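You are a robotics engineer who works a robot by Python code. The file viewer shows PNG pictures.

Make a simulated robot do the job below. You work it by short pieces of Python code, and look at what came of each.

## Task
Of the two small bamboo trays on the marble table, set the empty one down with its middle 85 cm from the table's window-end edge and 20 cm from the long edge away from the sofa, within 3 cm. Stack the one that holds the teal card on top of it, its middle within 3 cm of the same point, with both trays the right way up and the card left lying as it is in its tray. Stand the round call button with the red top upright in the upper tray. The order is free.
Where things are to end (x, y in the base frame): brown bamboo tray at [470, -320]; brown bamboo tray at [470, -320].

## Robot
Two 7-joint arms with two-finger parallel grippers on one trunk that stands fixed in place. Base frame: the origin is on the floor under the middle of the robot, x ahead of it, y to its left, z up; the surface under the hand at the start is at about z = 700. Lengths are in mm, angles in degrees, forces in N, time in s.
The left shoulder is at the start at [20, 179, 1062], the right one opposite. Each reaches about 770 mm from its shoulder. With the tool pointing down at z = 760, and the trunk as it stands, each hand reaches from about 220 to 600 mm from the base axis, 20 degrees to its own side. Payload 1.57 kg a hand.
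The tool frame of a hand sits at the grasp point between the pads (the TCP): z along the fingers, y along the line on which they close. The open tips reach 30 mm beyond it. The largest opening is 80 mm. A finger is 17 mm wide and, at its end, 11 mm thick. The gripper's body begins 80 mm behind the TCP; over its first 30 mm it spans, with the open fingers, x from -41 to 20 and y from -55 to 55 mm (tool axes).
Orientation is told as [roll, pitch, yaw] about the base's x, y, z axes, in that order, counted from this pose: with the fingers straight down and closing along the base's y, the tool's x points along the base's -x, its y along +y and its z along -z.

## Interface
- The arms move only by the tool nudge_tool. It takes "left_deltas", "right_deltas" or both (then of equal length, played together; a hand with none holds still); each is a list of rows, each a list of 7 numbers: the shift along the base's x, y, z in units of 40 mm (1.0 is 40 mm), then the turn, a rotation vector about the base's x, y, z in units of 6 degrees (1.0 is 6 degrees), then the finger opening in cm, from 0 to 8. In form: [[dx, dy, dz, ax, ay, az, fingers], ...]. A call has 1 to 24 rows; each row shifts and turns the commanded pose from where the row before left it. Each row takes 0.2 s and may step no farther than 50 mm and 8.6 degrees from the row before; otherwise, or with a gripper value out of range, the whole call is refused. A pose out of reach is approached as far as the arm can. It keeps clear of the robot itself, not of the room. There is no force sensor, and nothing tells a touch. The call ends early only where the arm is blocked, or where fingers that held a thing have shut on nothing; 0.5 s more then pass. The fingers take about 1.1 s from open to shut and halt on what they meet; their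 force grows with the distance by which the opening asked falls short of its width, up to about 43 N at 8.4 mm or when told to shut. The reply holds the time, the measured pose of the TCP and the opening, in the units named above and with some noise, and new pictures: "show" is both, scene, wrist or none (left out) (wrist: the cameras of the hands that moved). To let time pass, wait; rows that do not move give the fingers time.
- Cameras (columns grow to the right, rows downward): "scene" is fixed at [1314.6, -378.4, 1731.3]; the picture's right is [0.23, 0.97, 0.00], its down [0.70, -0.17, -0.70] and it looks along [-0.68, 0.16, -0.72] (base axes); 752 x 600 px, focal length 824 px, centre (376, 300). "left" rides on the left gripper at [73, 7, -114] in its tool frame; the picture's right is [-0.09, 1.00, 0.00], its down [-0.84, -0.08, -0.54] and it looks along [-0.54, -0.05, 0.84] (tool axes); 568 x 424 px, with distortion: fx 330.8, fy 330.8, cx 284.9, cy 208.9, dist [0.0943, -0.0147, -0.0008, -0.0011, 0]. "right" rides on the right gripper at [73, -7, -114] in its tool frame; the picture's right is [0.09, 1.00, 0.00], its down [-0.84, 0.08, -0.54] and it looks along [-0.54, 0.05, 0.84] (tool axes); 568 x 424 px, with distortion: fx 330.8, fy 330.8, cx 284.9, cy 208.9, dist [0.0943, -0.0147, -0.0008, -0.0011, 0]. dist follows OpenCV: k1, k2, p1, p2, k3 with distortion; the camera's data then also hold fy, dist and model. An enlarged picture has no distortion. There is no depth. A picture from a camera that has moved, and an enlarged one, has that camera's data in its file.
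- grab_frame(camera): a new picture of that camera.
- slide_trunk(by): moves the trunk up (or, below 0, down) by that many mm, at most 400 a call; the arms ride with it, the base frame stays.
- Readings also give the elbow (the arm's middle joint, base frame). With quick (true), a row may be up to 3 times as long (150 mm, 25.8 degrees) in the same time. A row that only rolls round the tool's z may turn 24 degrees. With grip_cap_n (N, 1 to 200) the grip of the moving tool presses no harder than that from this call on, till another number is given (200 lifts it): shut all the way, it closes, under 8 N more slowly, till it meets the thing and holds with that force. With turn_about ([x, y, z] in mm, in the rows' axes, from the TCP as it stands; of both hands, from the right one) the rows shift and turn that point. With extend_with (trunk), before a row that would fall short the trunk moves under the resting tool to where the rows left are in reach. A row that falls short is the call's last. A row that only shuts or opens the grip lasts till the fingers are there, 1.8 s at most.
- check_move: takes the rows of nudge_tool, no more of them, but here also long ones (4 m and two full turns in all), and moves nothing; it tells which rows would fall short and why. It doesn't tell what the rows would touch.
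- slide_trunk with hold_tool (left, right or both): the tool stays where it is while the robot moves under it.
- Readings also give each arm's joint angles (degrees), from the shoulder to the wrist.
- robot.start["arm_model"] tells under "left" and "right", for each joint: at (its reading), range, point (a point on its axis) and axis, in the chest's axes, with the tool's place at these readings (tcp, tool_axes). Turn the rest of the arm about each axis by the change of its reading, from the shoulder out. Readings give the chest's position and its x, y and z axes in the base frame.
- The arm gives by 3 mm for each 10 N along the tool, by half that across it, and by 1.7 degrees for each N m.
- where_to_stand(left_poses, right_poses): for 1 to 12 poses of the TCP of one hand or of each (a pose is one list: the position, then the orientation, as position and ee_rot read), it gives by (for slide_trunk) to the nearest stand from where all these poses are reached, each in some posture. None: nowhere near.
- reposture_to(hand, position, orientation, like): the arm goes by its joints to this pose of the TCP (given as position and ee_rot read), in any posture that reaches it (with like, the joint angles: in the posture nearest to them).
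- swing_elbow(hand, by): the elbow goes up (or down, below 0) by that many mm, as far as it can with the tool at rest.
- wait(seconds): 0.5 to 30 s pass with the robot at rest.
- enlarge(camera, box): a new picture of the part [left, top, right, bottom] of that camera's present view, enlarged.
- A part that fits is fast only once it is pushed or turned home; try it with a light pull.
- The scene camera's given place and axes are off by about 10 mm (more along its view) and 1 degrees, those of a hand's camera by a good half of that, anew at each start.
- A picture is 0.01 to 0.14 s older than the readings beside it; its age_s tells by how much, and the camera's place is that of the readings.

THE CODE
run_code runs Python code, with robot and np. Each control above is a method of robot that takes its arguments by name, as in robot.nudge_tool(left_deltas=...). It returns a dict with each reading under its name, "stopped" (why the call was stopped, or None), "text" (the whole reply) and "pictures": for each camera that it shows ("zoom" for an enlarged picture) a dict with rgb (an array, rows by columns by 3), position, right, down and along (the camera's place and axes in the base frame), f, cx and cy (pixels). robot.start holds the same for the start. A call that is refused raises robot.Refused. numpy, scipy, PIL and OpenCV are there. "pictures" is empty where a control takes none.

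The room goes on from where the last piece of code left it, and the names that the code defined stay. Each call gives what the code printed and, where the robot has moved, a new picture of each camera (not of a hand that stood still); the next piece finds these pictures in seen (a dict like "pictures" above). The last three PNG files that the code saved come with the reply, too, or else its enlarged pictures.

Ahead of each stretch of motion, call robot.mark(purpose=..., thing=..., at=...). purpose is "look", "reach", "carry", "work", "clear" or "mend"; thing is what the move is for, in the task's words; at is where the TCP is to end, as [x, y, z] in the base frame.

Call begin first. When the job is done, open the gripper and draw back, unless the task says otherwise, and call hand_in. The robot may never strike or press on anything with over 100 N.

Request:
begin()

```text
The code runs in /workdir/runs/start0.
t: 0.0
left_position: [400.3, 31.3, 989.8]
left_ee_rot: [0.1, 0.0, -0.1]
left_gripper_width: 80.5
left_joint angles: [92.2, 20.2, -65.5, 92.0, 93.2, -115.2, 73.0]
left_elbow: [300.1, 257.0, 1082.1]
right_position: [323.1, -330.5, 1014.3]
right_ee_rot: [-0.1, 0.0, 0.1]
right_gripper_width: 79.9
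right_joint angles: [111.5, 74.8, -82.2, 107.9, 105.2, -115.2, 36.9]
right_elbow: [114.2, -451.9, 1105.0]
trunk travel left (down, up): [-115.0, 455.0]
chest position: [-0.1, 0.5, 1061.8]
chest axes: [[1.0, -0.0002, 0.0], [0.0002, 1.0, 0.0], [0.0, 0.0, 1.0]]
at 0 s; pictures: scene, right, left
```

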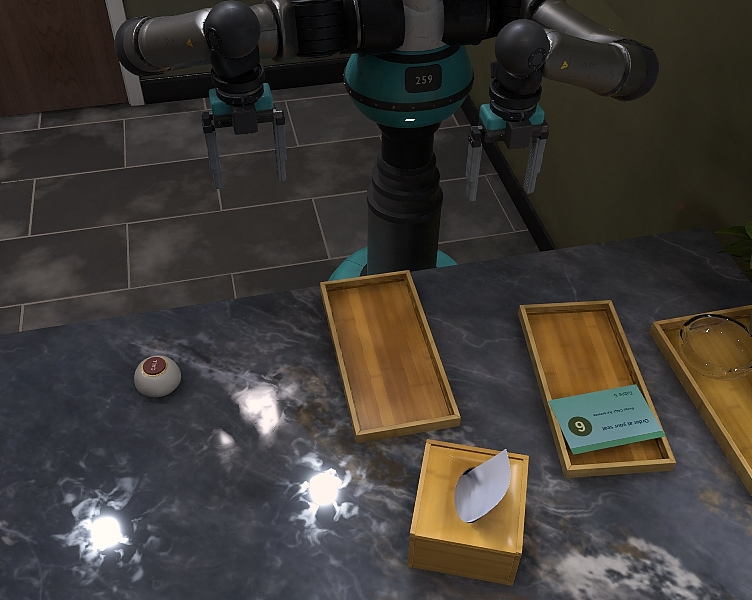

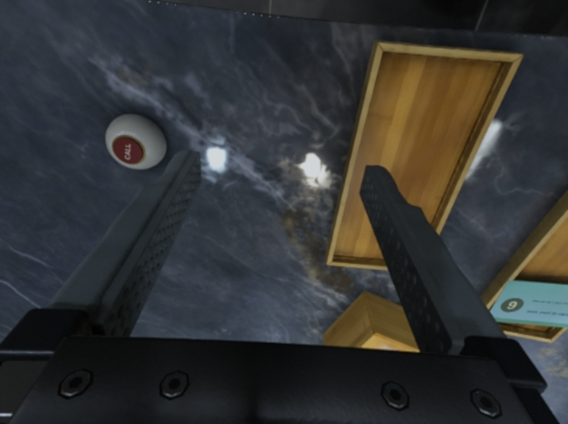

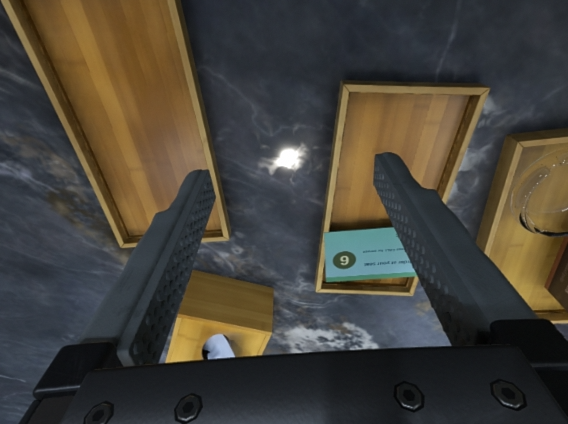

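```python
print(robot.start.keys())
print(robot.start['text'])
print(robot.start['arm_model'])
P=robot.start['pictures']
for k,v in P.items():
    print(k,{a:b for a,b in v.items() if a!='rgb'})
from PIL import Image
def save(p,n): Image.fromarray(np.asarray(p['rgb']).astype(np.uint8)).save(n)
z1=robot.enlarge(camera='scene',box=[300,255,490,455])['pictures']['zoom']
z2=robot.enlarge(camera='scene',box=[500,285,700,495])['pictures']['zoom']
z3=robot.enlarge(camera='scene',box=[110,335,210,415])['pictures']['zoom']
for z in (z1,z2,z3): print({a:b for a,b in z.items() if a!='rgb'}, z['rgb'].shape)
save(z1,'z1.png');save(z2,'z2.png');save(z3,'z3.png')
```

```text
dict_keys(['stopped', 'text', 't', 'left_position', 'left_ee_rot', 'left_gripper_width', 'left_joint angles', 'left_elbow', 'right_position', 'right_ee_rot', 'right_gripper_width', 'right_joint angles', 'right_elbow', 'trunk travel left (down, up)', 'chest position', 'chest axes', 'pictures', 'arm_model'])
t: 0.0
left_position: [400.3, 31.3, 989.8]
left_ee_rot: [0.1, 0.0, -0.1]
left_gripper_width: 80.5
left_joint angles: [92.2, 20.2, -65.5, 92.0, 93.2, -115.2, 73.0]
left_elbow: [300.1, 257.0, 1082.1]
right_position: [323.1, -330.5, 1014.3]
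right_ee_rot: [-0.1, 0.0, 0.1]
right_gripper_width: 79.9
right_joint angles: [111.5, 74.8, -82.2, 107.9, 105.2, -115.2, 36.9]
right_elbow: [114.2, -451.9, 1105.0]
trunk travel left (down, up): [-115.0, 455.0]
chest position: [-0.1, 0.5, 1061.8]
chest axes: [[1.0, -0.0002, 0.0], [0.0002, 1.0, 0.0], [0.0, 0.0, 1.0]]
{'left': {'at': [92.16, 20.2, -65.48, 92.01, 93.2, -115.17, 72.97], 'range': [[-66.0, 170.0], [-23.0, 147.0], [-147.0, 147.0], [2.0, 144.0], [-164.0, 164.0], [-115.0, 115.0], [-172.0, 172.0]], 'point': [[20.0, 113.2, 0.0], [20.0, 179.2, 0.0], [101.9, 209.4, 3.1], [301.5, 255.6, 22.4], [351.2, 190.1, 60.4], [399.7, 31.9, 138.1], [399.6, 31.9, 83.1]], 'axis': [[0.0, -1.0, 0.0], [-0.0377, 0.0, 0.9993], [-0.9378, -0.3453, -0.0354], [0.1775, -0.3895, -0.9038], [-0.2652, 0.8654, -0.425], [-0.9561, -0.2929, 0.0002], [0.0002, -0.0002, 1.0]], 'slides': [False, False, False, False, False, False, False], 'tcp': [399.6, 31.9, -71.9], 'tool_axes': [[-1.0, -0.0001, 0.0002], [-0.0001, 1.0, 0.0002], [-0.0002, 0.0002, -1.0]]}, 'right': {'at': [111.51, 74.77, -82.16, 107.9, 105.19, -115.17, 36.85], 'range': [[-66.0, 170.0], [-23.0, 147.0], [-147.0, 147.0], [2.0, 144.0], [-164.0, 164.0], [-115.0, 115.0], [-172.0, 172.0]], 'point': [[20.0, -113.2, 0.0], [20.0, -179.2, 0.0], [41.3, -263.5, 8.4], [114.9, -452.8, 41.6], [191.0, -429.8, 84.8], [323.3, -330.3, 162.4], [323.3, -330.4, 107.4]], 'axis': [[0.0, -1.0, 0.0], [0.3666, 0.0, -0.9304], [0.2443, -0.9649, 0.0963], [-0.4856, -0.0358, 0.8734], [0.7236, 0.5442, 0.4246], [0.6006, -0.7995, 0.0011], [0.0001, -0.0013, -1.0]], 'slides': [False, False, False, False, False, False, False], 'tcp': [323.3, -330.6, -47.6], 'tool_axes': [[-1.0, -0.0011, -0.0001], [-0.0011, 1.0, -0.0013], [0.0001, -0.0013, -1.0]]}}
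scene {'position': array([1314.6, -378.4, 1731.3]), 'right': array([0.2319, 0.9727, 0.    ]), 'down': array([ 0.6975, -0.1663, -0.697 ]), 'along': array([-0.678 ,  0.1617, -0.717 ]), 'f': 824.2, 'cx': 376.0, 'cy': 300.0, 'age_s': 0.054}
right {'position': array([ 251. , -336.1, 1129.1]), 'right': array([-9.360e-02,  9.956e-01, -7.000e-04]), 'down': array([0.8365, 0.0791, 0.5422]), 'along': array([ 0.5399,  0.0502, -0.8403]), 'f': 330.8, 'cx': 284.9, 'cy': 208.9, 'fy': 330.8, 'dist': array([ 0.0943, -0.0147, -0.0008, -0.0011,  0.    ]), 'model': 'radial', 'age_s': 0.036}
left {'position': array([ 327.5,   37.3, 1104.6]), 'right': array([9.270e-02, 9.957e-01, 1.000e-04]), 'down': array([ 0.8364, -0.0779,  0.5425]), 'along': array([ 0.5402, -0.0502, -0.8401]), 'f': 330.8, 'cx': 284.9, 'cy': 208.9, 'fy': 330.8, 'dist': array([ 0.0943, -0.0147, -0.0008, -0.0011,  0.    ]), 'model': 'radial', 'age_s': 0.034}
{'position': array([1314.6, -378.4, 1731.3]), 'right': array([0.2319, 0.9727, 0.    ]), 'down': array([ 0.6975, -0.1663, -0.697 ]), 'along': array([-0.678 ,  0.1617, -0.717 ]), 'f': 2472.7, 'cx': 319.0, 'cy': 135.0, 'age_s': 0.054} (600, 752, 3)
{'position': array([1314.6, -378.4, 1731.3]), 'right': array([0.2319, 0.9727, 0.    ]), 'down': array([ 0.6975, -0.1663, -0.697 ]), 'along': array([-0.678 ,  0.1617, -0.717 ]), 'f': 2355.0, 'cx': -264.0, 'cy': 42.9, 'age_s': 0.054} (600, 752, 3)
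{'position': array([1314.6, -378.4, 1731.3]), 'right': array([0.2319, 0.9727, 0.    ]), 'down': array([ 0.6975, -0.1663, -0.697 ]), 'along': array([-0.678 ,  0.1617, -0.717 ]), 'f': 6181.8, 'cx': 1996.0, 'cy': -262.5, 'age_s': 0.054} (600, 752, 3)
at 0 s; pictures: z1.png, z2.png, z3.png
```

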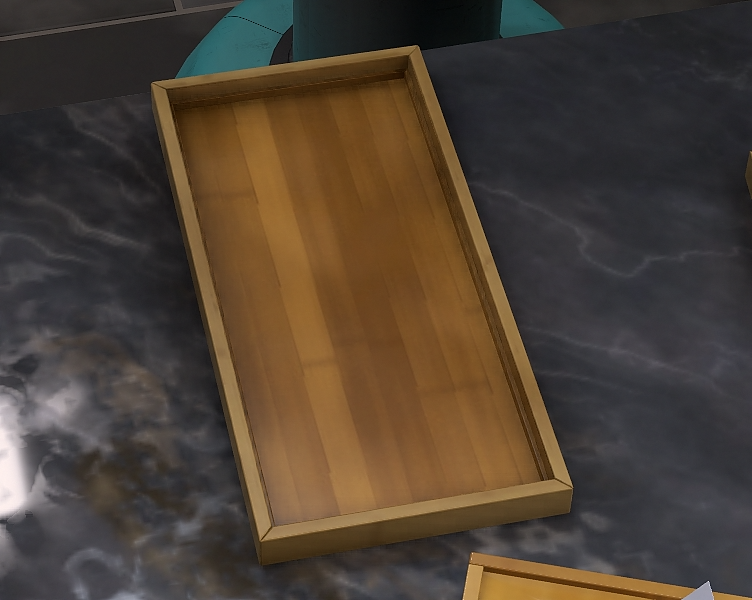

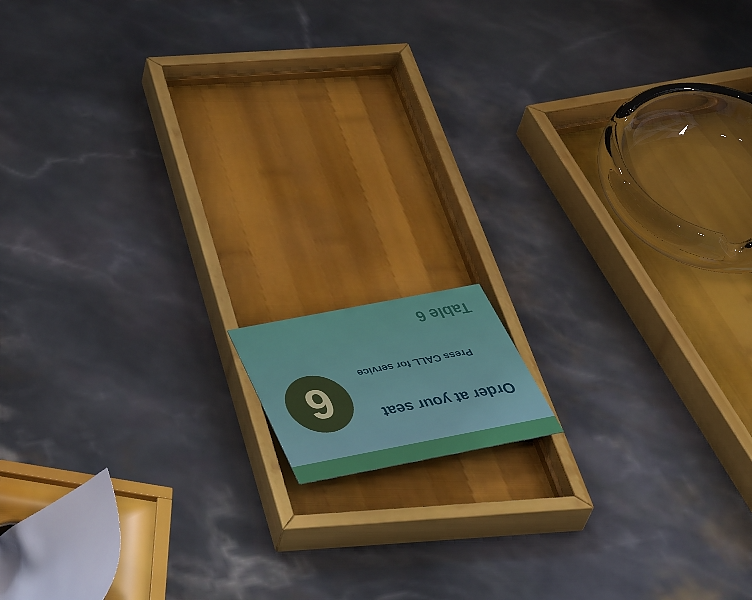

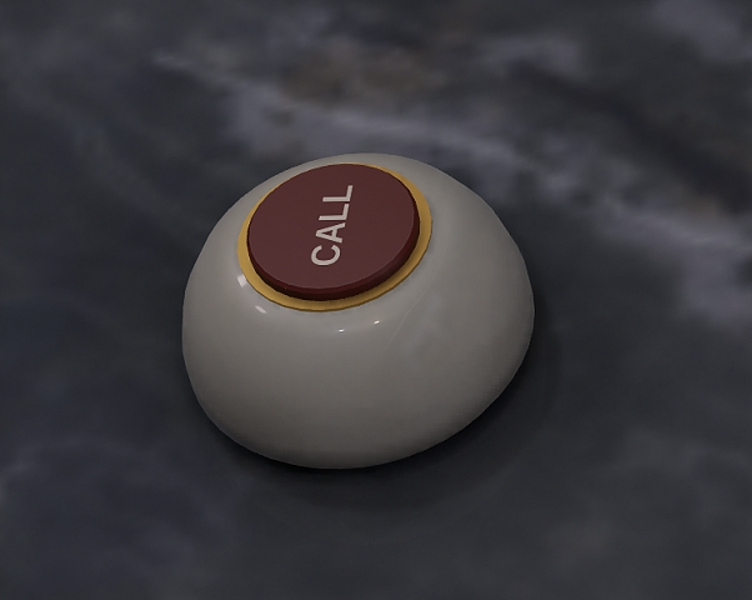

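```python
l1=robot.enlarge(camera='left',box=[300,65,510,310])['pictures']['zoom']
r1=robot.enlarge(camera='right',box=[310,25,540,285])['pictures']['zoom']
r2=robot.enlarge(camera='right',box=[85,100,185,180])['pictures']['zoom']
for z in (l1,r1,r2): print({a:b for a,b in z.items() if a!='rgb'}, z['rgb'].shape)
save(l1,'l1.png');save(r1,'r1.png');save(r2,'r2.png')
```

```text
{'position': array([ 327.5,   37.3, 1104.6]), 'right': array([9.270e-02, 9.957e-01, 1.000e-04]), 'down': array([ 0.8364, -0.0779,  0.5425]), 'along': array([ 0.5402, -0.0502, -0.8401]), 'f': 576.5, 'cx': 81.7, 'cy': 246.2, 'age_s': 0.034} (421, 568, 3)
{'position': array([ 251. , -336.1, 1129.1]), 'right': array([-9.360e-02,  9.956e-01, -7.000e-04]), 'down': array([0.8365, 0.0791, 0.5422]), 'along': array([ 0.5399,  0.0502, -0.8403]), 'f': 547.0, 'cx': 102.2, 'cy': 295.8, 'age_s': 0.036} (421, 568, 3)
{'position': array([ 251. , -336.1, 1129.1]), 'right': array([-9.360e-02,  9.956e-01, -7.000e-04]), 'down': array([0.8365, 0.0791, 0.5422]), 'along': array([ 0.5399,  0.0502, -0.8403]), 'f': 1764.9, 'cx': 1061.5, 'cy': 570.1, 'age_s': 0.036} (421, 568, 3)
at 0 s; pictures: l1.png, r1.png, r2.png
```

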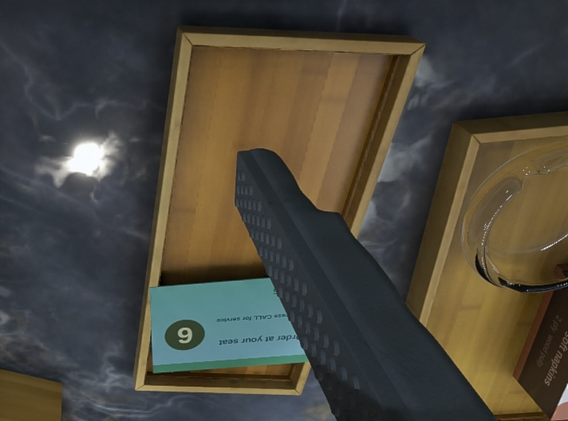

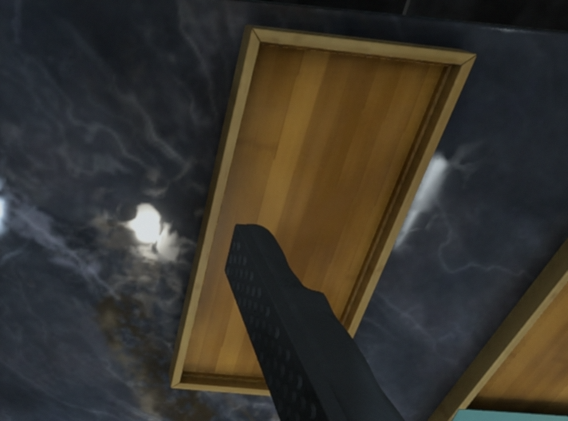

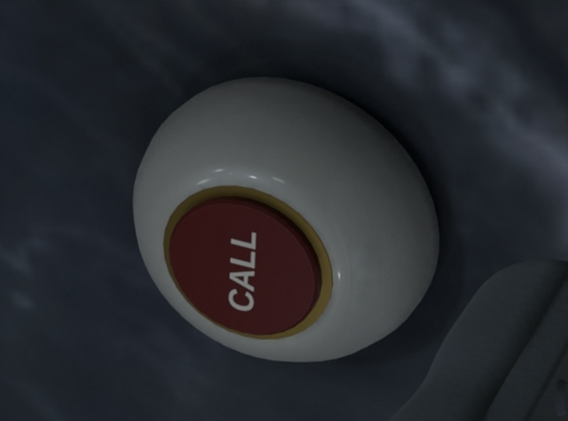

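```python
import cv2
np.set_printoptions(precision=1,suppress=True)
def ray(p,u,v):
    if 'dist' in p and p.get('dist') is not None:
        K=np.array([[p['f'],0,p['cx']],[0,p.get('fy',p['f']),p['cy']],[0,0,1]])
        x,y=cv2.undistortPoints(np.array([[[u,v]]],float),K,np.array(p['dist'],float))[0,0]
    else:
        x=(u-p['cx'])/p['f'];y=(v-p['cy'])/p['f']
    d=np.array(p['along'])+x*np.array(p['right'])+y*np.array(p['down'])
    return np.array(p['position'],float),d/np.linalg.norm(d)
def onz(p,u,v,z):
    o,d=ray(p,u,v);return o+d*(z-o[2])/d[2]
def tri(*obs):
    A=np.zeros((3,3));b=np.zeros(3);R=[]
    for p,u,v in obs:
        o,d=ray(p,u,v);M=np.eye(3)-np.outer(d,d);A+=M;b+=M@o;R.append((o,M))
    X=np.linalg.solve(A,b)
    return X,[round(float(np.linalg.norm(M@(X-o))),1) for o,M in R]
def proj(p,X):
    X=np.array(X,float)-np.array(p['position'])
    x=X@p['right']/(X@p['along']);y=X@p['down']/(X@p['along'])
    if p.get('dist') is not None:
        k1,k2,p1,p2,k3=p['dist'];r2=x*x+y*y;s=1+k1*r2+k2*r2*r2
        x,y=x*s+2*p1*x*y+p2*(r2+2*x*x),y*s+p1*(r2+2*y*y)+2*p2*x*y
    return np.array([p['cx']+p['f']*x,p['cy']+p['f']*y])
S0,L0,R0=P['scene'],P['left'],P['right']
print('empty')
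print(tri((z1,151,82),(r1,247,26)))
print(tri((z1,418,45),(r1,477,54)))
print(tri((z1,260,541),(r1,171,388),(L0,120,247)))
print(tri((z1,572,487),(L0,229,240)))
print('card tray')
print(tri((z2,147,57),(l1,178,26)))
print(tri((z2,408,43),(l1,426,43)))
print(tri((z2,282,530),(l1,135,390)))
print(tri((z2,593,507),(l1,302,394)))
print('card')
print(tri((z2,227,330),(l1,150,288)))
print(tri((z2,299,484),(l1,153,373)))
print(tri((z2,319,404),(l1,184,334)))
print('button',tri((z3,333,225),(r2,243,271)))
for z in (720,725,730):
    print(z,[onz(z1,*q,z) for q in [(151,82),(418,45),(260,541),(572,487)]])
    print(z,[onz(z2,*q,z) for q in [(147,57),(408,43),(282,530),(593,507)]])
```

```text
empty
(array([ 289.3, -234.3,  715.8]), [0.7, 0.7])
(array([292.2, -71.9, 714.7]), [2.8, 2.8])
(array([ 620.4, -236.3,  715.8]), [6.3, 4.3, 2.6])
(array([624.3, -78.2, 713.8]), [4.4, 4.4])
card tray
(array([416.5,  91.4, 708.5]), [1.1, 1.1])
(array([441.8, 251.7, 710.1]), [3.8, 3.8])
(array([746.8,  44.8, 711.9]), [5.3, 5.3])
(array([768.4, 205.4, 710.3]), [5.9, 5.9])
card
(array([624. ,  63.1, 714. ]), [4.7, 4.7])
(array([724.1,  62.8, 713.6]), [5.0, 5.0])
(array([679.5,  92.4, 712.6]), [4.3, 4.3])
button (array([ 435.7, -519.2,  738.7]), [4.7, 4.7])
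720 [array([ 293.7, -235.5,  720. ]), array([299.7, -76.2, 720. ]), array([ 622.5, -243.2,  720. ]), array([627. , -84.1, 720. ])]
720 [array([426.5,  85. , 720. ]), array([451.7, 241.1, 720. ]), array([751. ,  35.9, 720. ]), array([774.7, 193.2, 720. ])]
725 [array([ 298.8, -236.2,  725. ]), array([304.7, -77.7, 725. ]), array([ 625.9, -243.8,  725. ]), array([630.4, -85.5, 725. ])]
725 [array([430.8,  82.7, 725. ]), array([456. , 238.1, 725. ]), array([753.7,  33.9, 725. ]), array([777.3, 190.4, 725. ])]
730 [array([ 303.8, -237. ,  730. ]), array([309.7, -79.2, 730. ]), array([ 629.3, -244.5,  730. ]), array([633.8, -87. , 730. ])]
730 [array([435.2,  80.4, 730. ]), array([460.3, 235. , 730. ]), array([756.5,  31.8, 730. ]), array([780. , 187.6, 730. ])]
at 0 s; pictures: none, as the robot has not moved
```

```python
def zoom(cam,box,n=None):
    z=robot.enlarge(camera=cam,box=[int(b) for b in box])['pictures']['zoom']
    if n: save(z,n)
    return z
z4=zoom('scene',[540,375,690,490],'z4.png')
z5=zoom('scene',[345,375,470,475],'z5.png')
z6=zoom('scene',[180,90,310,200],'z6.png')
```

```text
at 0 s; pictures: z4.png, z5.png, z6.png
```

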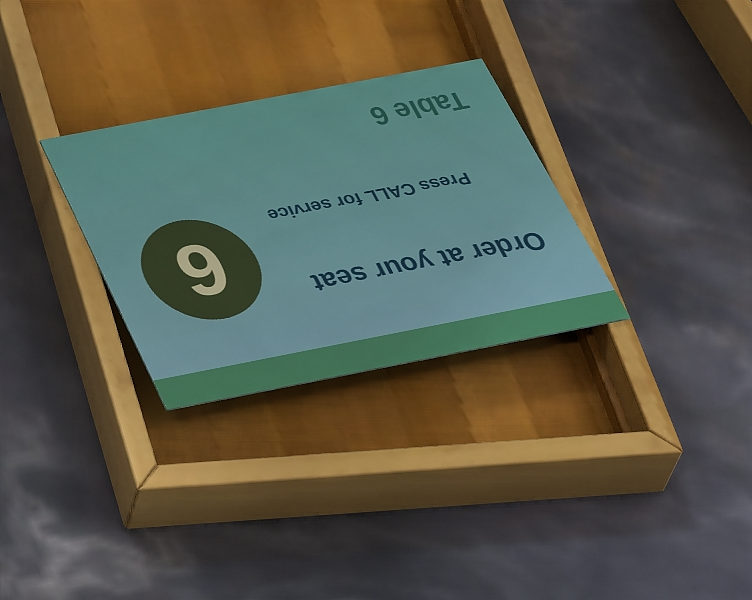

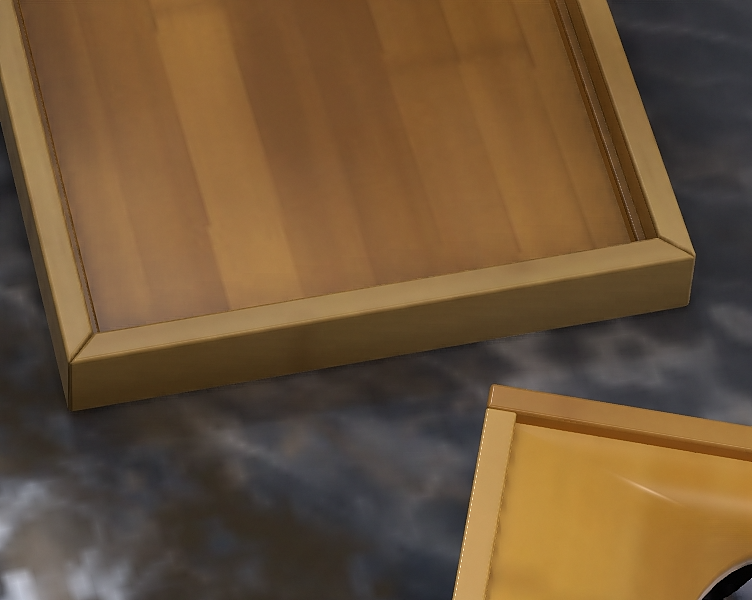

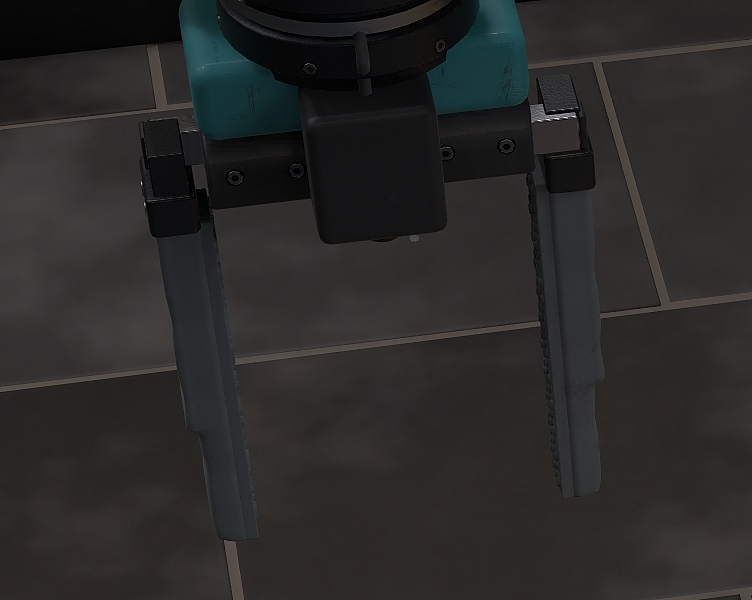

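```python
z7=zoom('scene',[440,100,570,210],'z7.png')
l2=zoom('left',[95,190,295,370],'l2.png')
z8=zoom('scene',[385,425,565,595],'z8.png')
```

```text
at 0 s; pictures: z7.png, l2.png, z8.png
```

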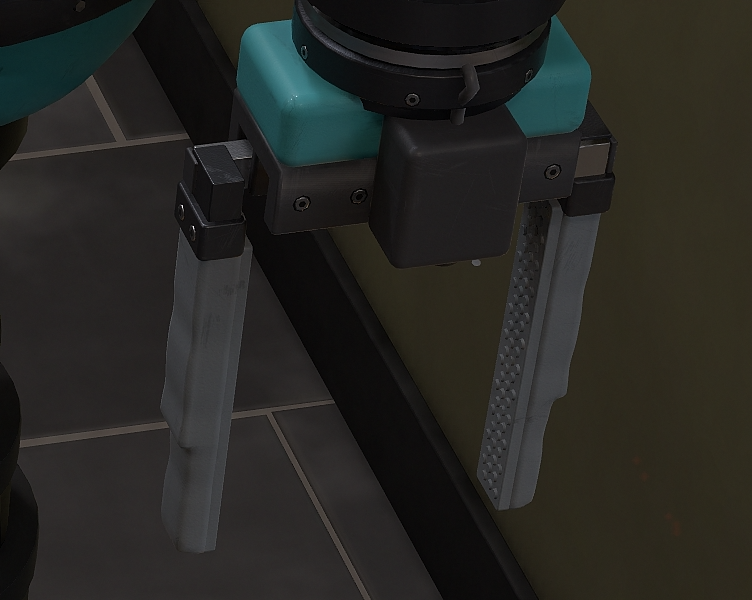

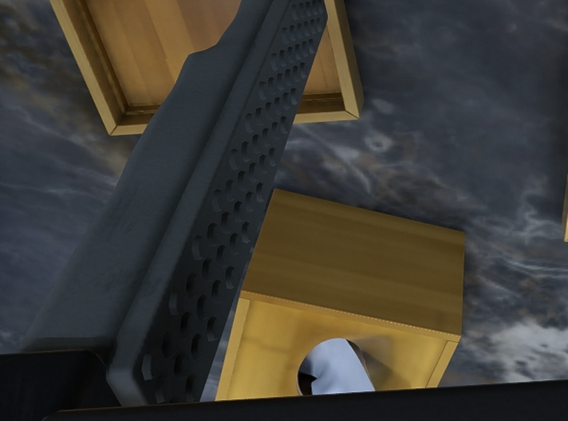

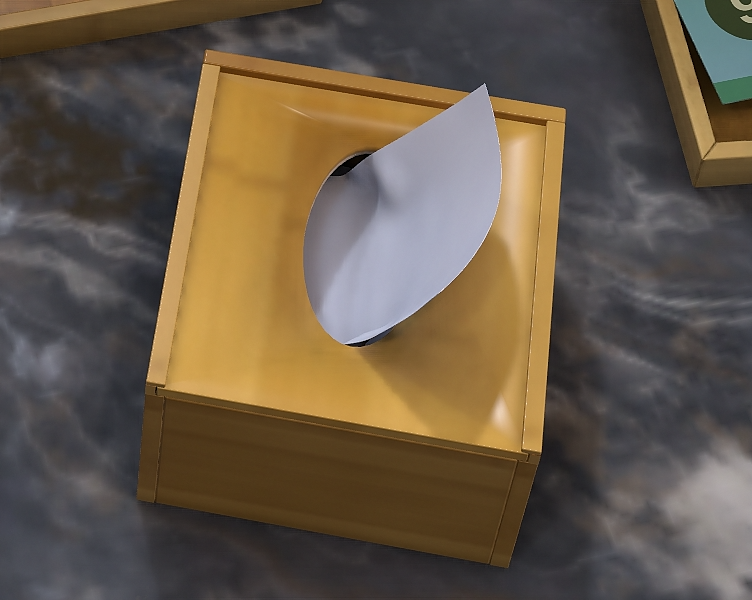

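```python
from scipy.optimize import least_squares
from scipy.spatial.transform import Rotation as Rot
def corr(p,e):
    B=np.array([p['right'],p['down'],p['along']],float).T
    U,_,Vt=np.linalg.svd(B);B=U@Vt
    B2=B@Rot.from_rotvec(np.radians(e[3:6])).as_matrix()
    q=dict(p);q['position']=np.array(p['position'])+B@e[:3];q['right'],q['down'],q['along']=B2.T
    return q
def tc(T,sx,sy,Lx,W,z):
    c,s=np.cos(np.radians(T[2])),np.sin(np.radians(T[2]))
    a,b=sx*Lx/2,sy*W/2
    return np.array([T[0]+c*a-s*b,T[1]+s*a+c*b,z])
Rp=np.array([323.2,-330.4,1014.3]);Lp=np.array([400,31.7,989.8])
def unpack(x):
    return dict(S=x[0:6],L=x[6:12],R=x[12:18],A=x[18:21],B=x[21:24],Lx=x[24],W=x[25],zr=x[26],zt=x[27],pts=x[28:46].reshape(-1,3),fw=x[46],fl=x[47])
def res(x,show=False):
    m=unpack(x);r=[]
    A=lambda sx,sy,z=None:tc(m['A'],sx,sy,m['Lx'],m['W'],m['zr'] if z is None else z)
    B=lambda sx,sy,z=None:tc(m['B'],sx,sy,m['Lx'],m['W'],m['zr'] if z is None else z)
    q=m['pts'];fw=m['fw'];fl=m['fl']
    O=[('S',z1,151,82,A(-1,-1)),('S',z1,418,45,A(-1,1)),('S',z5,70,363,A(1,-1)),('S',z5,696,256,A(1,1)),
       ('S',z5,71,411,A(1,-1,m['zt'])),('S',z5,690,305,A(1,1,m['zt'])),
       ('R',r1,247,26,A(-1,-1)),('R',r1,477,54,A(-1,1)),('R',r1,171,388,A(1,-1)),
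       ('L',l2,109,135,A(1,-1)),('L',l2,360,119,A(1,1)),
       ('S',z2,147,57,B(-1,-1)),('S',z2,408,43,B(-1,1)),('S',z4,138,490,B(1,-1)),('S',z4,683,450,B(1,1)),
       ('S',z4,127,529,B(1,-1,m['zt'])),('S',z4,666,490,B(1,1,m['zt'])),
       ('L',l1,178,26,B(-1,-1)),('L',l1,426,43,B(-1,1)),('L',l1,135,390,B(1,-1)),('L',l1,302,394,B(1,1)),
       ('S',z4,39,141,q[0]),('L',l1,150,288,q[0]),('S',z4,167,409,q[1]),('L',l1,153,373,q[1]),('S',z4,201,269,q[2]),('L',l1,184,334,q[2]),('R',R0,512,305,q[2]),
       ('S',z3,333,225,q[3]),('R',r2,243,271,q[3]),
       ('S',z8,206,50,q[4]),('L',l2,241,290,q[4]),('S',z8,566,108,q[5]),('L',l2,461,336,q[5])]
    F=[('S',z6,257,536,Rp+[fw,-40,-fl]),('S',z6,563,497,Rp+[fw,40,-fl]),('S',z7,215,549,Lp+[fw,-40,-fl]),('S',z7,499,509,Lp+[fw,40,-fl]),
       ('L',l1,237,152,Lp+[-fw,40,-fl]),('L',l1,235,204,Lp+[fw,40,-fl]),('R',r1,236,225,Rp+[-fw,40,-fl]),('R',r1,225,272,Rp+[fw,40,-fl])]
    for lst,w in((O,None),(F,1)):
      for c,p,u,v,X in lst:
        f0=824.2 if c=='S' else 330.8
        e=(proj(corr(p,m[c]),X)-[u,v])*f0/p['f']
        sg=0.5 if w is None else (1 if c=='S' else 3)
        if show: print(c,u,v,X,e)
        r+=list(e/sg)
    r+=list(m['S']/[8,8,14,.8,.8,.8])+list(m['L']/[4,4,6,.5,.5,.5])+list(m['R']/[4,4,6,.5,.5,.5])+[(fw-7.5)/1,(fl-30)/1]
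    return np.array(r)
x0=np.r_[np.zeros(18),457,-155,-1,593,148,-8,330,160,715,695,624,63,714,724,63,714,680,92,713,436,-519,739,720,-130,780,720,0,780,7.5,30]
sol=least_squares(res,x0);M=unpack(sol.x);res(sol.x,True)
sd=unpack(np.sqrt(np.diag(np.linalg.inv(sol.jac.T@sol.jac))))
np.set_printoptions(precision=2)
for k in M: print(k,M[k],'+-',sd[k] if k!='pts' else '')
```

```text
S 151 82 [ 287.3 -232.8  720.2] [-0.4  0.4]
S 418 45 [289.  -72.  720.2] [-0.  -0.1]
S 70 363 [ 616.5 -236.2  720.2] [-0.2  0.3]
S 696 256 [618.1 -75.5 720.2] [ 0.3 -0.1]
S 71 411 [ 616.5 -236.2  699.8] [-0.3  0.2]
S 690 305 [618.1 -75.5 699.8] [ 0.2 -0.2]
R 247 26 [ 287.3 -232.8  720.2] [1.3 0.9]
R 477 54 [289.  -72.  720.2] [-0.5 -0.9]
R 171 388 [ 616.5 -236.2  720.2] [-0.6  0.1]
L 109 135 [ 616.5 -236.2  720.2] [-0.2  0. ]
L 360 119 [618.1 -75.5 720.2] [-0.1 -0.5]
S 147 57 [413.2  90.3 720.2] [-0.6  0.1]
S 408 43 [435.  249.6 720.2] [ 0.2 -0.2]
S 138 490 [739.3  45.6 720.2] [-0.3 -0.1]
S 683 450 [761.2 204.8 720.2] [0.4 0.1]
S 127 529 [739.3  45.6 699.8] [-0.6 -0.1]
S 666 490 [761.2 204.8 699.8] [-0.  -0.1]
L 178 26 [413.2  90.3 720.2] [1. 2.]
L 426 43 [435.  249.6 720.2] [ 0.  -1.9]
L 135 390 [739.3  45.6 720.2] [-0.3 -0. ]
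L 302 394 [761.2 204.8 720.2] [-0.2  0.4]
S 39 141 [617.6  63.6 722.1] [ 0.5 -0.1]
L 150 288 [617.6  63.6 722.1] [-0.5 -0.1]
S 167 409 [716.8  63.8 722. ] [-0.  0.]
L 153 373 [716.8  63.8 722. ] [0. 0.]
S 201 269 [672.5  92.7 721.3] [-0.1  0.1]
L 184 334 [672.5  92.7 721.3] [0.1 0.1]
R 512 305 [672.5  92.7 721.3] [ 0.1 -0.1]
S 333 225 [ 433.  -517.6  739.7] [0.4 0.1]
R 243 271 [ 433.  -517.6  739.7] [-0.3 -0. ]
S 206 50 [ 689.5 -152.1  788.1] [0. 0.]
L 241 290 [ 689.5 -152.1  788.1] [-0. -0.]
S 566 108 [745.  -24.7 788.4] [-0.  0.]
L 461 336 [745.  -24.7 788.4] [0. 0.]
S 257 536 [ 331.2 -370.4  984.1] [ 1.1 -0.6]
S 563 497 [ 331.2 -290.4  984.1] [-0.3 -0.5]
S 215 549 [408.   -8.3 959.6] [ 1.2 -0.2]
S 499 509 [408.   71.7 959.6] [0.1 0.1]
L 237 152 [392.   71.7 959.6] [-1.2 -0.1]
L 235 204 [408.   71.7 959.6] [-1.5 -1. ]
R 236 225 [ 315.2 -290.4  984.1] [-1.9  0.1]
R 225 272 [ 331.2 -290.4  984.1] [-1.8 -0.5]
S [ 3.99 -1.95  5.86  0.21 -0.06 -0.81] +- [4.51 3.65 4.   0.16 0.2  0.15]
L [-1.85 -1.13 -4.83  0.08 -0.16  0.18] +- [1.21 1.33 1.5  0.22 0.19 0.19]
R [ 1.73  0.05 -4.57  0.13 -0.42  0.21] +- [1.2  1.33 1.65 0.21 0.17 0.21]
A [ 452.71 -154.12   -0.6 ] +- [1.11 0.87 0.21]
B [587.17 147.59  -7.81] +- [1.49 1.49 0.21]
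Lx 329.1825888406806 +- 1.1766279695290527
W 160.7349965389683 +- 0.6696547310847625
zr 720.1643074054703 +- 1.9387817436471504
zt 699.7936273828124 +- 2.116250309404371
pts [[ 617.63   63.57  722.06]
 [ 716.81   63.78  721.96]
 [ 672.46   92.67  721.35]
 [ 432.99 -517.59  739.67]
 [ 689.49 -152.1   788.08]
 [ 745.03  -24.71  788.37]] +- 
fw 7.95627706266733 +- 0.6253573444982844
fl 30.18255791955223 +- 0.9639179563627098
at 0 s; pictures: none, as the robot has not moved
```

```python
T0=np.diag([-1.,1,-1])
def Rof(rpy): return Rot.from_euler('xyz',rpy,degrees=True)
def grasp_pose(T,lean,tipz,side=-1,along=0):
    c,s=np.cos(np.radians(T[2])),np.sin(np.radians(T[2]))
    b=side*76
    tip=np.array([T[0]+c*along-s*b,T[1]+s*along+c*b,tipz])
    R=Rof([0,-lean,T[2]]);zt=R.apply([0,0,-1])
    return list(tip-30*zt)+[0,-lean,T[2]]
for lean in (0,5,10,15,20,25,30):
    g=[float(a) for a in grasp_pose(M['B'],lean,709)]
    r=robot.where_to_stand(right_poses=[g]);print(lean,np.array(g),r['text'])
z9=zoom('scene',[375,260,435,310],'z9.png')
l3=zoom('left',[440,70,510,130],'l3.png')
r3=zoom('right',[470,35,540,95],'r3.png')
```

```text
0 [576.84  72.29 739.     0.     0.    -7.81] by: None
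5 [574.25  72.65 738.89   0.    -5.    -7.81] by: None
10 [571.67  73.   738.54   0.   -10.    -7.81] by: None
15 [569.14  73.35 737.98   0.   -15.    -7.81] by: None
20 [566.67  73.69 737.19   0.   -20.    -7.81] by: None
25 [564.28  74.02 736.19   0.   -25.    -7.81] by: None
30 [561.98  74.33 734.98   0.   -30.    -7.81] by: 0.0
at 0 s; pictures: scene, z9.png, l3.png, r3.png
```

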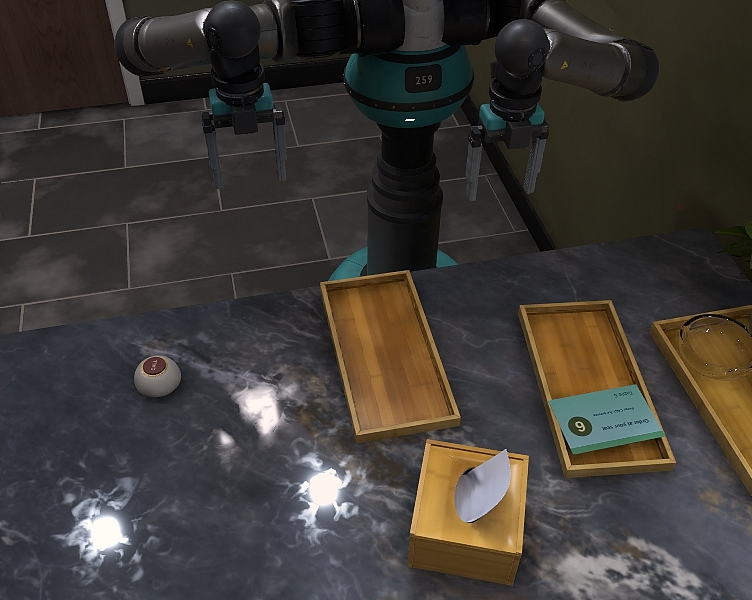

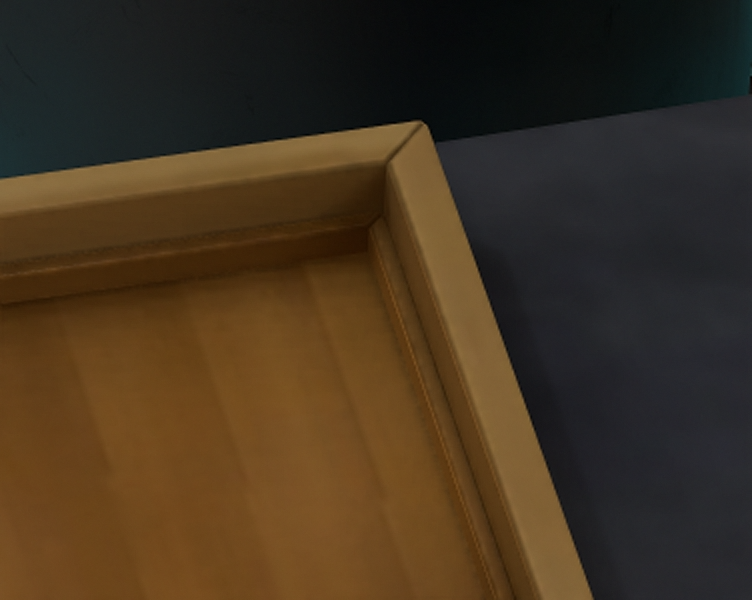

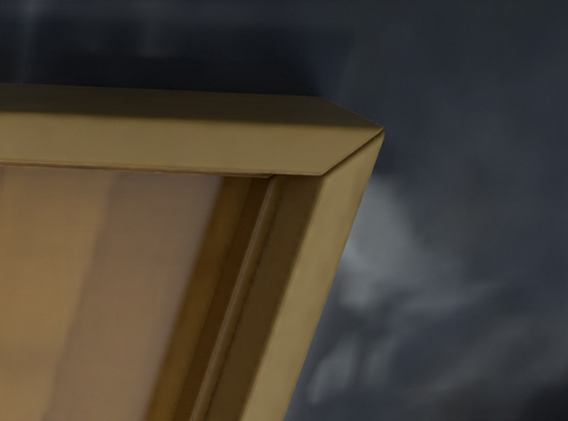

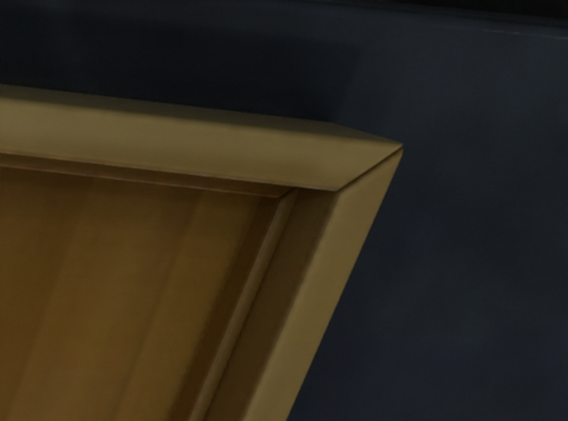

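```python
zc=corr(z9,M['S'])
a=onz(zc,424,121,720.2);b=onz(zc,387,163,720.2);print(a,b)
def height(p,X,u,v):
    zs=np.arange(690,800,.1);e=[np.linalg.norm(proj(p,[X[0],X[1],z])-[u,v]) for z in zs];i=np.argmin(e);return zs[i],e[i]
h=height(zc,b,382,217);print(h);c=onz(zc,371,226,h[0]);print(c,height(zc,c,369,251))
print('table edge',onz(zc,440,143,700),onz(corr(S0,M['S']),0,334,700),onz(corr(S0,M['S']),712,228,700))
zc=corr(z8,M['S'])
print('box',[onz(zc,*q,788.2) for q in [(206,50),(566,108),(146,383),(542,452)]])
zc=corr(z4,M['S'])
card0=[onz(zc,*q,721) for q in [(39,141),(167,409),(630,318),(482,59)]];print('card',card0)
zc=corr(z2,M['S']);print('big tray',onz(zc,527,105,730),onz(zc,517,134,700),onz(zc,752,512,700))
AM=robot.start['arm_model']
def fk(hand,q,chest=np.array([0,0.5,1061.8])):
    m=AM[hand];R=np.eye(3);t=np.zeros(3);pts=[]
    for i in range(7):
        ax=np.array(m['axis'][i]);ax/=np.linalg.norm(ax);p=np.array(m['point'][i])
        pts.append(R@p+t+chest)
        Ri=Rot.from_rotvec(ax*np.radians(q[i]-m['at'][i])).as_matrix()
        t=R@(p-Ri@p)+t;R=R@Ri
    return R@m['tcp']+t+chest,R@np.array(m['tool_axes']).T,pts
def ik(hand,pose,q0=None,dz=0):
    m=AM[hand];q0=np.array(m['at'] if q0 is None else q0,float);lo,hi=np.array(m['range']).T
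    q0=np.clip(q0,lo+.1,hi-.1);Rt=Rof(pose[3:]).as_matrix()@T0;ch=np.array([0,.5,1061.8+dz])
    def f(q):
        p,R,_=fk(hand,q,ch)
        return np.r_[p-pose[:3],5*np.degrees(Rot.from_matrix(R@Rt.T).as_rotvec()),0.02*(q-q0)]
    s=least_squares(f,q0,bounds=(lo,hi));return s.x,np.linalg.norm(s.fun[:6]),fk(hand,s.x,ch)[2][3]
for dz in (0,-60,-110):
  for lean in (15,20,25,30,35):
    print(dz,lean,ik('right',grasp_pose(M['B'],lean,709),dz=dz))
```

```text
[289.49 -72.12 720.2 ] [297.03 -79.69 720.2 ]
(np.float64(709.1000000000043), np.float64(2.3792379135541024))
[298.45 -82.09 709.1 ] (np.float64(703.9000000000032), np.float64(0.8279749681100852))
table edge [274.21 -64.93 700.  ] [ 274.29 -772.21  700.  ] [278.78 532.14 700.  ]
box [array([ 689.54, -152.18,  788.2 ]), array([744.93, -24.61, 788.2 ]), array([ 821.81, -210.28,  788.2 ]), array([877.21, -82.09, 788.2 ])]
card [array([616.88,  63.23, 721.  ]), array([716.24,  64.21, 721.  ]), array([715.92, 210.11, 721.  ]), array([616.42, 209.84, 721.  ])]
big tray [505.8  289.75 730.  ] [502.  293.3 700. ] [770.24 294.19 700.  ]
0 15 (array([  77.33,  -21.39, -100.8 ,   11.78,   82.59,  -65.44,   45.16]), np.float64(7.733837262195004), array([273.48, -46.61, 999.39]))
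0 20 (array([  78.07,  -15.33, -102.  ,   27.13,   75.25,  -63.96,   57.18]), np.float64(0.07989560840606047), array([286.39, -75.02, 999.5 ]))
0 25 (array([  77.98,   -9.98, -101.78,   40.78,   65.37,  -63.73,   68.55]), np.float64(0.03467821885970344), array([ 294.6 , -100.94,  997.45]))
0 30 (array([  77.01,   -7.15, -101.59,   48.97,   56.15,  -64.24,   76.79]), np.float64(0.025170241726552623), array([ 296.89, -114.95,  992.08]))
0 35 (array([  75.6 ,   -5.38, -101.63,   54.77,   47.37,  -65.32,   83.56]), np.float64(0.02211298217660288), array([ 296.86, -123.79,  984.83]))
-60 15 (array([ 84.42, -19.36, -98.94,  17.12,  84.27, -72.32,  46.74]), np.float64(0.26784915041975216), array([283.77, -55.78, 971.63]))
-60 20 (array([ 85.07, -10.29, -98.62,  38.72,  75.35, -71.02,  61.21]), np.float64(0.039811665649054084), array([300.11, -99.16, 973.42]))
-60 25 (array([ 84.57,  -6.54, -98.55,  49.11,  67.37, -70.48,  69.82]), np.float64(0.024737940604865446), array([ 304.43, -117.73,  970.53]))
-60 30 (array([ 83.52,  -4.16, -98.48,  56.56,  59.32, -70.78,  76.82]), np.float64(0.019484626886739336), array([ 306.08, -129.65,  965.14]))
-60 35 (array([ 82.14,  -2.57, -98.57,  62.28,  51.36, -71.69,  82.77]), np.float64(0.017631387557333168), array([ 306.34, -137.68,  958.01]))
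-110 15 (array([ 90.3 , -15.89, -96.75,  24.67,  84.92, -77.53,  49.72]), np.float64(0.10398523197361702), array([292.38, -71.94, 949.91]))
-110 20 (array([ 90.49,  -8.9 , -96.54,  41.9 ,  77.76, -75.81,  61.2 ]), np.float64(0.03464749856066697), array([ 303.35, -105.86,  951.02]))
-110 25 (array([ 89.99,  -5.34, -96.49,  52.  ,  70.63, -75.  ,  69.12]), np.float64(0.02233979736128955), array([ 307.31, -123.61,  948.58]))
-110 30 (array([ 89.04,  -2.99, -96.43,  59.56,  63.25, -75.04,  75.71]), np.float64(0.017573340404304118), array([ 309.23, -135.42,  943.79]))
-110 35 (array([ 87.74,  -1.38, -96.49,  65.54,  55.78, -75.76,  81.38]), np.float64(0.015746737223459636), array([ 310.08, -143.58,  937.18]))
at 0 s; pictures: none, as the robot has not moved
```

```python
fl=lambda g:[float(a) for a in g]
Lpark=[320,270,1000,0,0,-20]
for lean in (15,20,22,25,30):
    print(lean,robot.where_to_stand(left_poses=[Lpark],right_poses=[fl(grasp_pose(M['B'],lean,709))])['text'])
CMD={'right':[323.2,-330.4,1014.3,0,0,0],'left':[400.,31.7,989.8,0,0,0]};GR={'right':8.,'left':8.}
from scipy.spatial.transform import Slerp
def plan(hand,wps,n,grip=None,blend=25,start=None,g0=None,ramp=0.3):
    """rows along a polyline with rounded corners, eased in and out"""
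    W=[np.array(start if start is not None else CMD[hand],float)]+[np.array(w,float) for w in wps]
    Rs=Rot.concatenate([Rof(w[3:]) for w in W]);Ps=np.array([w[:3] for w in W])
    seg=[max(np.linalg.norm(Ps[i+1]-Ps[i]),np.degrees((Rs[i+1]*Rs[i].inv()).magnitude())*4,1e-3) for i in range(len(W)-1)]
    s=np.r_[0,np.cumsum(seg)];sl=Slerp(s,Rs)
    t=(np.arange(n)+.5)/n;v=np.sin(np.pi/2*np.clip(np.minimum(t,1-t)/ramp,0,1))**1.5;u=np.r_[0,np.cumsum(v)]/v.sum()*s[-1]
    u=np.clip(u,0,s[-1])
    def pos(a):
        b=min(blend,a,s[-1]-a);aa=np.linspace(a-b,a+b,21)
        return np.array([np.interp(aa,s,Ps[:,k]).mean() for k in range(3)])
    pp=np.array([pos(a) for a in u]);rr=sl(u)
    g0=GR[hand] if g0 is None else g0;g1=g0 if grip is None else grip
    rows=[]
    for i in range(n):
        rows.append(fl(np.r_[(pp[i+1]-pp[i])/40,np.degrees((rr[i+1]*rr[i].inv()).as_rotvec())/6,g1]))
    return rows
def apply(hand,rows):
    p=np.array(CMD[hand][:3],float);R=Rof(CMD[hand][3:])
    for r in rows:
        p+=np.array(r[:3])*40;R=Rot.from_rotvec(np.radians(np.array(r[3:6])*6))*R
    CMD[hand]=fl(np.r_[p,R.as_euler('xyz',degrees=True)]);GR[hand]=rows[-1][6]
def go(right=None,left=None,**k):
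    a={}
    if right: a['right_deltas']=right
    if left: a['left_deltas']=left
    r=robot.nudge_tool(**a,**k)
    if right: apply('right',right)
    if left: apply('left',left)
    print(r['text']);print('stopped',r['stopped'],'cmd',np.array(CMD['right']));return r
gA=grasp_pose(M['A'],22,709);preA=list(gA);preA[2]+=50;preA[0]-=8
up=list(preA);up[2]+=50;up[0]-=15
rr=plan('right',[up,preA],12,grip=3.6);ll=plan('left',[Lpark],12)
print(np.array(rr));print(robot.check_move(right_deltas=rr,left_deltas=ll)['text'])
```

```text
15 by: None
20 by: None
22 by: None
25 by: None
30 by: 0.0
[[ 0.03  0.04 -0.06 -0.   -0.05 -0.    3.6 ]
 [ 0.16  0.17 -0.29 -0.   -0.24 -0.01  3.6 ]
 [ 0.28  0.29 -0.52 -0.   -0.43 -0.01  3.6 ]
 [ 0.33  0.35 -0.62 -0.   -0.51 -0.01  3.6 ]
 [ 0.33  0.35 -0.62 -0.   -0.51 -0.01  3.6 ]
 [ 0.33  0.35 -0.62 -0.   -0.51 -0.01  3.6 ]
 [ 0.33  0.35 -0.62 -0.   -0.51 -0.01  3.6 ]
 [ 0.33  0.35 -0.62 -0.   -0.51 -0.01  3.6 ]
 [ 0.29  0.23 -0.67 -0.   -0.38 -0.01  3.6 ]
 [ 0.2   0.04 -0.61  0.    0.    0.    3.6 ]
 [ 0.11  0.   -0.36  0.    0.    0.    3.6 ]
 [ 0.02  0.   -0.08  0.    0.    0.    3.6 ]]
every row is in reach
at 0 s; pictures: scene
```

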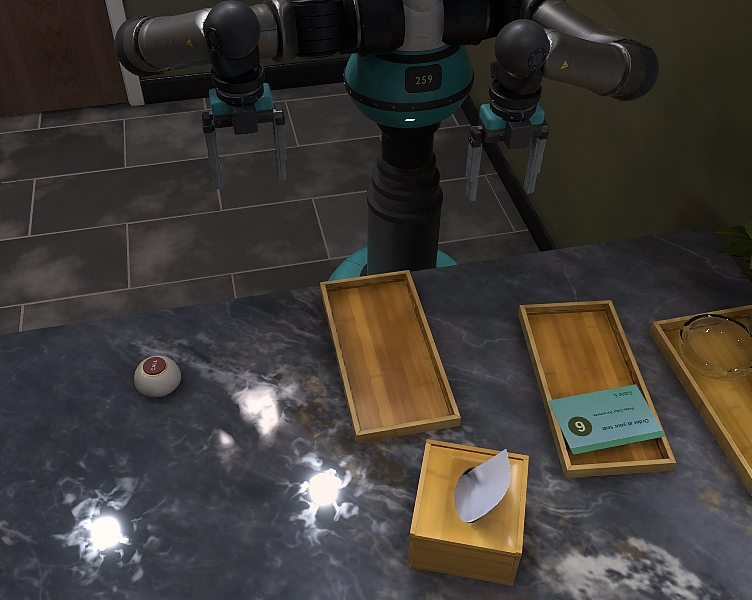

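```python
def longrow(a,b,g=4):
    return fl(np.r_[(np.array(b[:3])-a[:3])/40,np.degrees((Rof(b[3:])*Rof(a[3:]).inv()).as_rotvec())/6,g])
G=[470,-320,0]
for along in (0,-15):
  for lean in (20,24,27,30):
    gB=grasp_pose(M['B'],lean,709,along=along);pB=list(gB);pB[2]+=50
    gG=grasp_pose(G,lean,760)
    ws=[CMD['right'],preA,gG,pB,gB,pB,gG]
    rr=[longrow(ws[i],ws[i+1]) for i in range(len(ws)-1)]
    ll=[longrow(CMD['left'],Lpark,8)]+[[0,0,0,0,0,0,8]]*(len(rr)-1)
    print(along,lean,robot.check_move(right_deltas=rr,left_deltas=ll)['text'],robot.where_to_stand(right_poses=[fl(gB)])['text'])
```

```text
0 20 every row is in reach by: None
0 24 every row is in reach by: None
0 27 every row is in reach by: None
0 30 every row is in reach by: 0.0
-15 20 every row is in reach by: None
-15 24 every row is in reach by: None
-15 27 every row is in reach by: 0.0
-15 30 every row is in reach by: 0.0
at 0 s; pictures: scene
```

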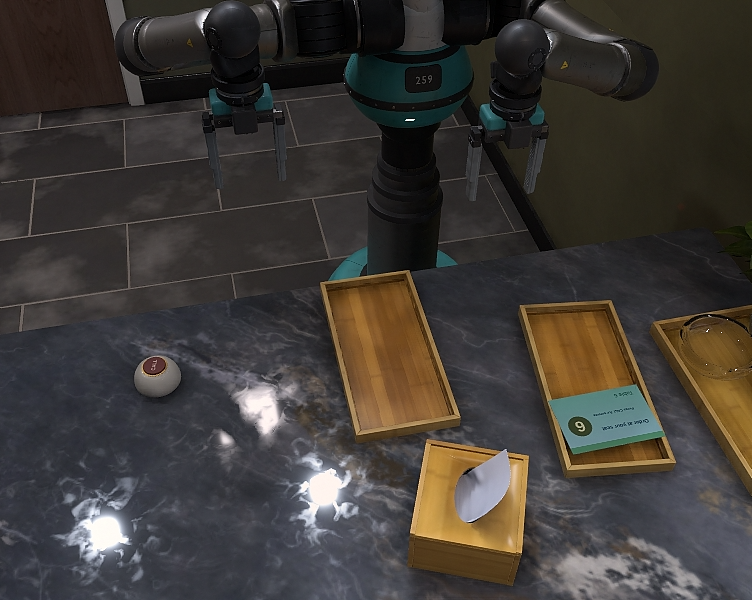

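```python
robot.mark(purpose='reach',thing='empty bamboo tray',at=fl(np.round(gA[:3])))
rr=plan('right',[up,preA],12,grip=3.6);ll=plan('left',[Lpark],12)
r=go(rr,ll)
```

```text
t: 2.8
left_position: [320.3, 269.3, 1002.0]
left_ee_rot: [0.1, 0.0, -19.8]
left_gripper_width: 80.5
left_joint angles: [107.7, 69.3, -79.5, 115.4, 108.1, -111.3, 30.3]
left_elbow: [138.1, 442.7, 1104.8]
right_position: [432.5, -230.0, 786.9]
right_ee_rot: [0.0, -21.9, -0.2]
right_gripper_width: 35.7
right_joint angles: [81.7, 62.7, -96.1, 115.3, 61.6, -67.4, 59.5]
right_elbow: [178.1, -425.0, 1038.0]
left joints allow a turn about the tool's z of: [200.0, -140.0]
right joints allow a turn about the tool's z of: [120.0, -240.0]
trunk travel left (down, up): [-115.0, 455.0]
chest position: [-0.1, 0.6, 1061.6]
chest axes: [[1.0, 0.0, 0.0], [0.0, 1.0, 0.0], [0.0, 0.0, 1.0]]
stopped None cmd [ 432.68 -230.    786.82   -0.    -22.     -0.6 ]
at 3 s; pictures: scene, right, left
```

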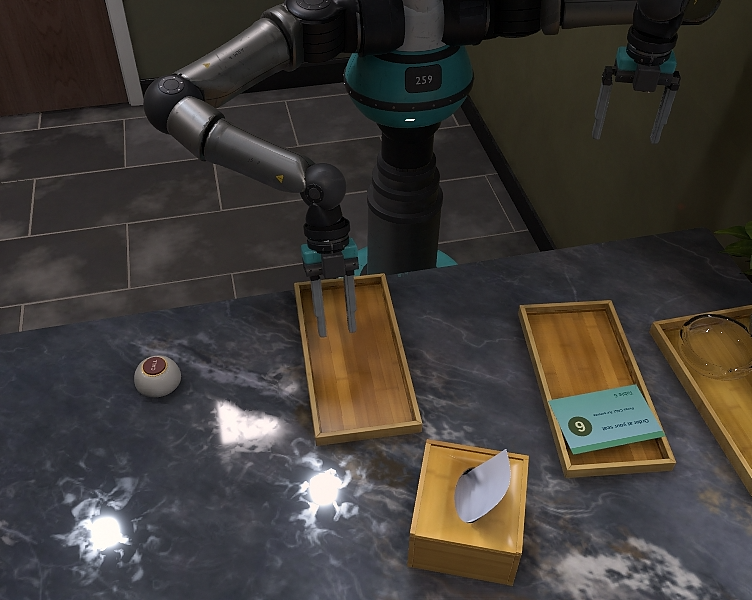

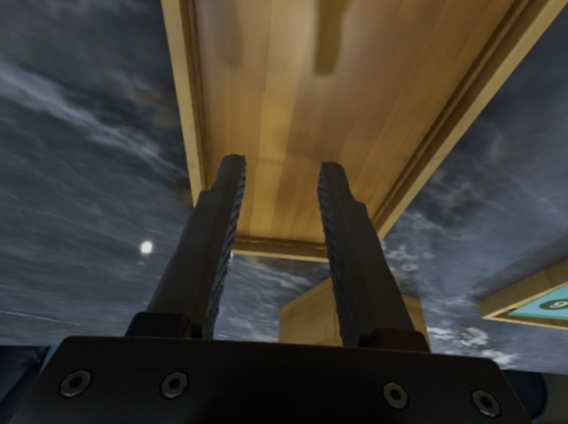

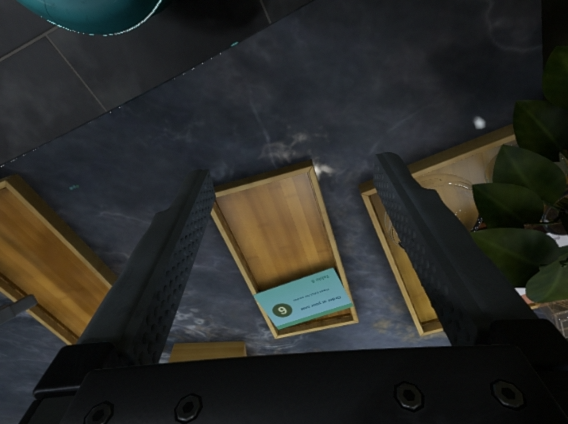

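```python
S1,R1,L1=seen['scene'],seen['right'],seen['left']
a1=zoom('scene',[265,255,455,455],'a1.png')
a2=zoom('right',[130,0,568,300],'a2.png')
a3=zoom('left',[190,140,380,350],'a3.png')
print(R1['position'],R1['along'],R1['right'])
```

```text
[ 322.7 -235.9  868.2] [ 0.81  0.04 -0.58] [-0.08  1.   -0.03]
at 3 s; pictures: a1.png, a2.png, a3.png
```

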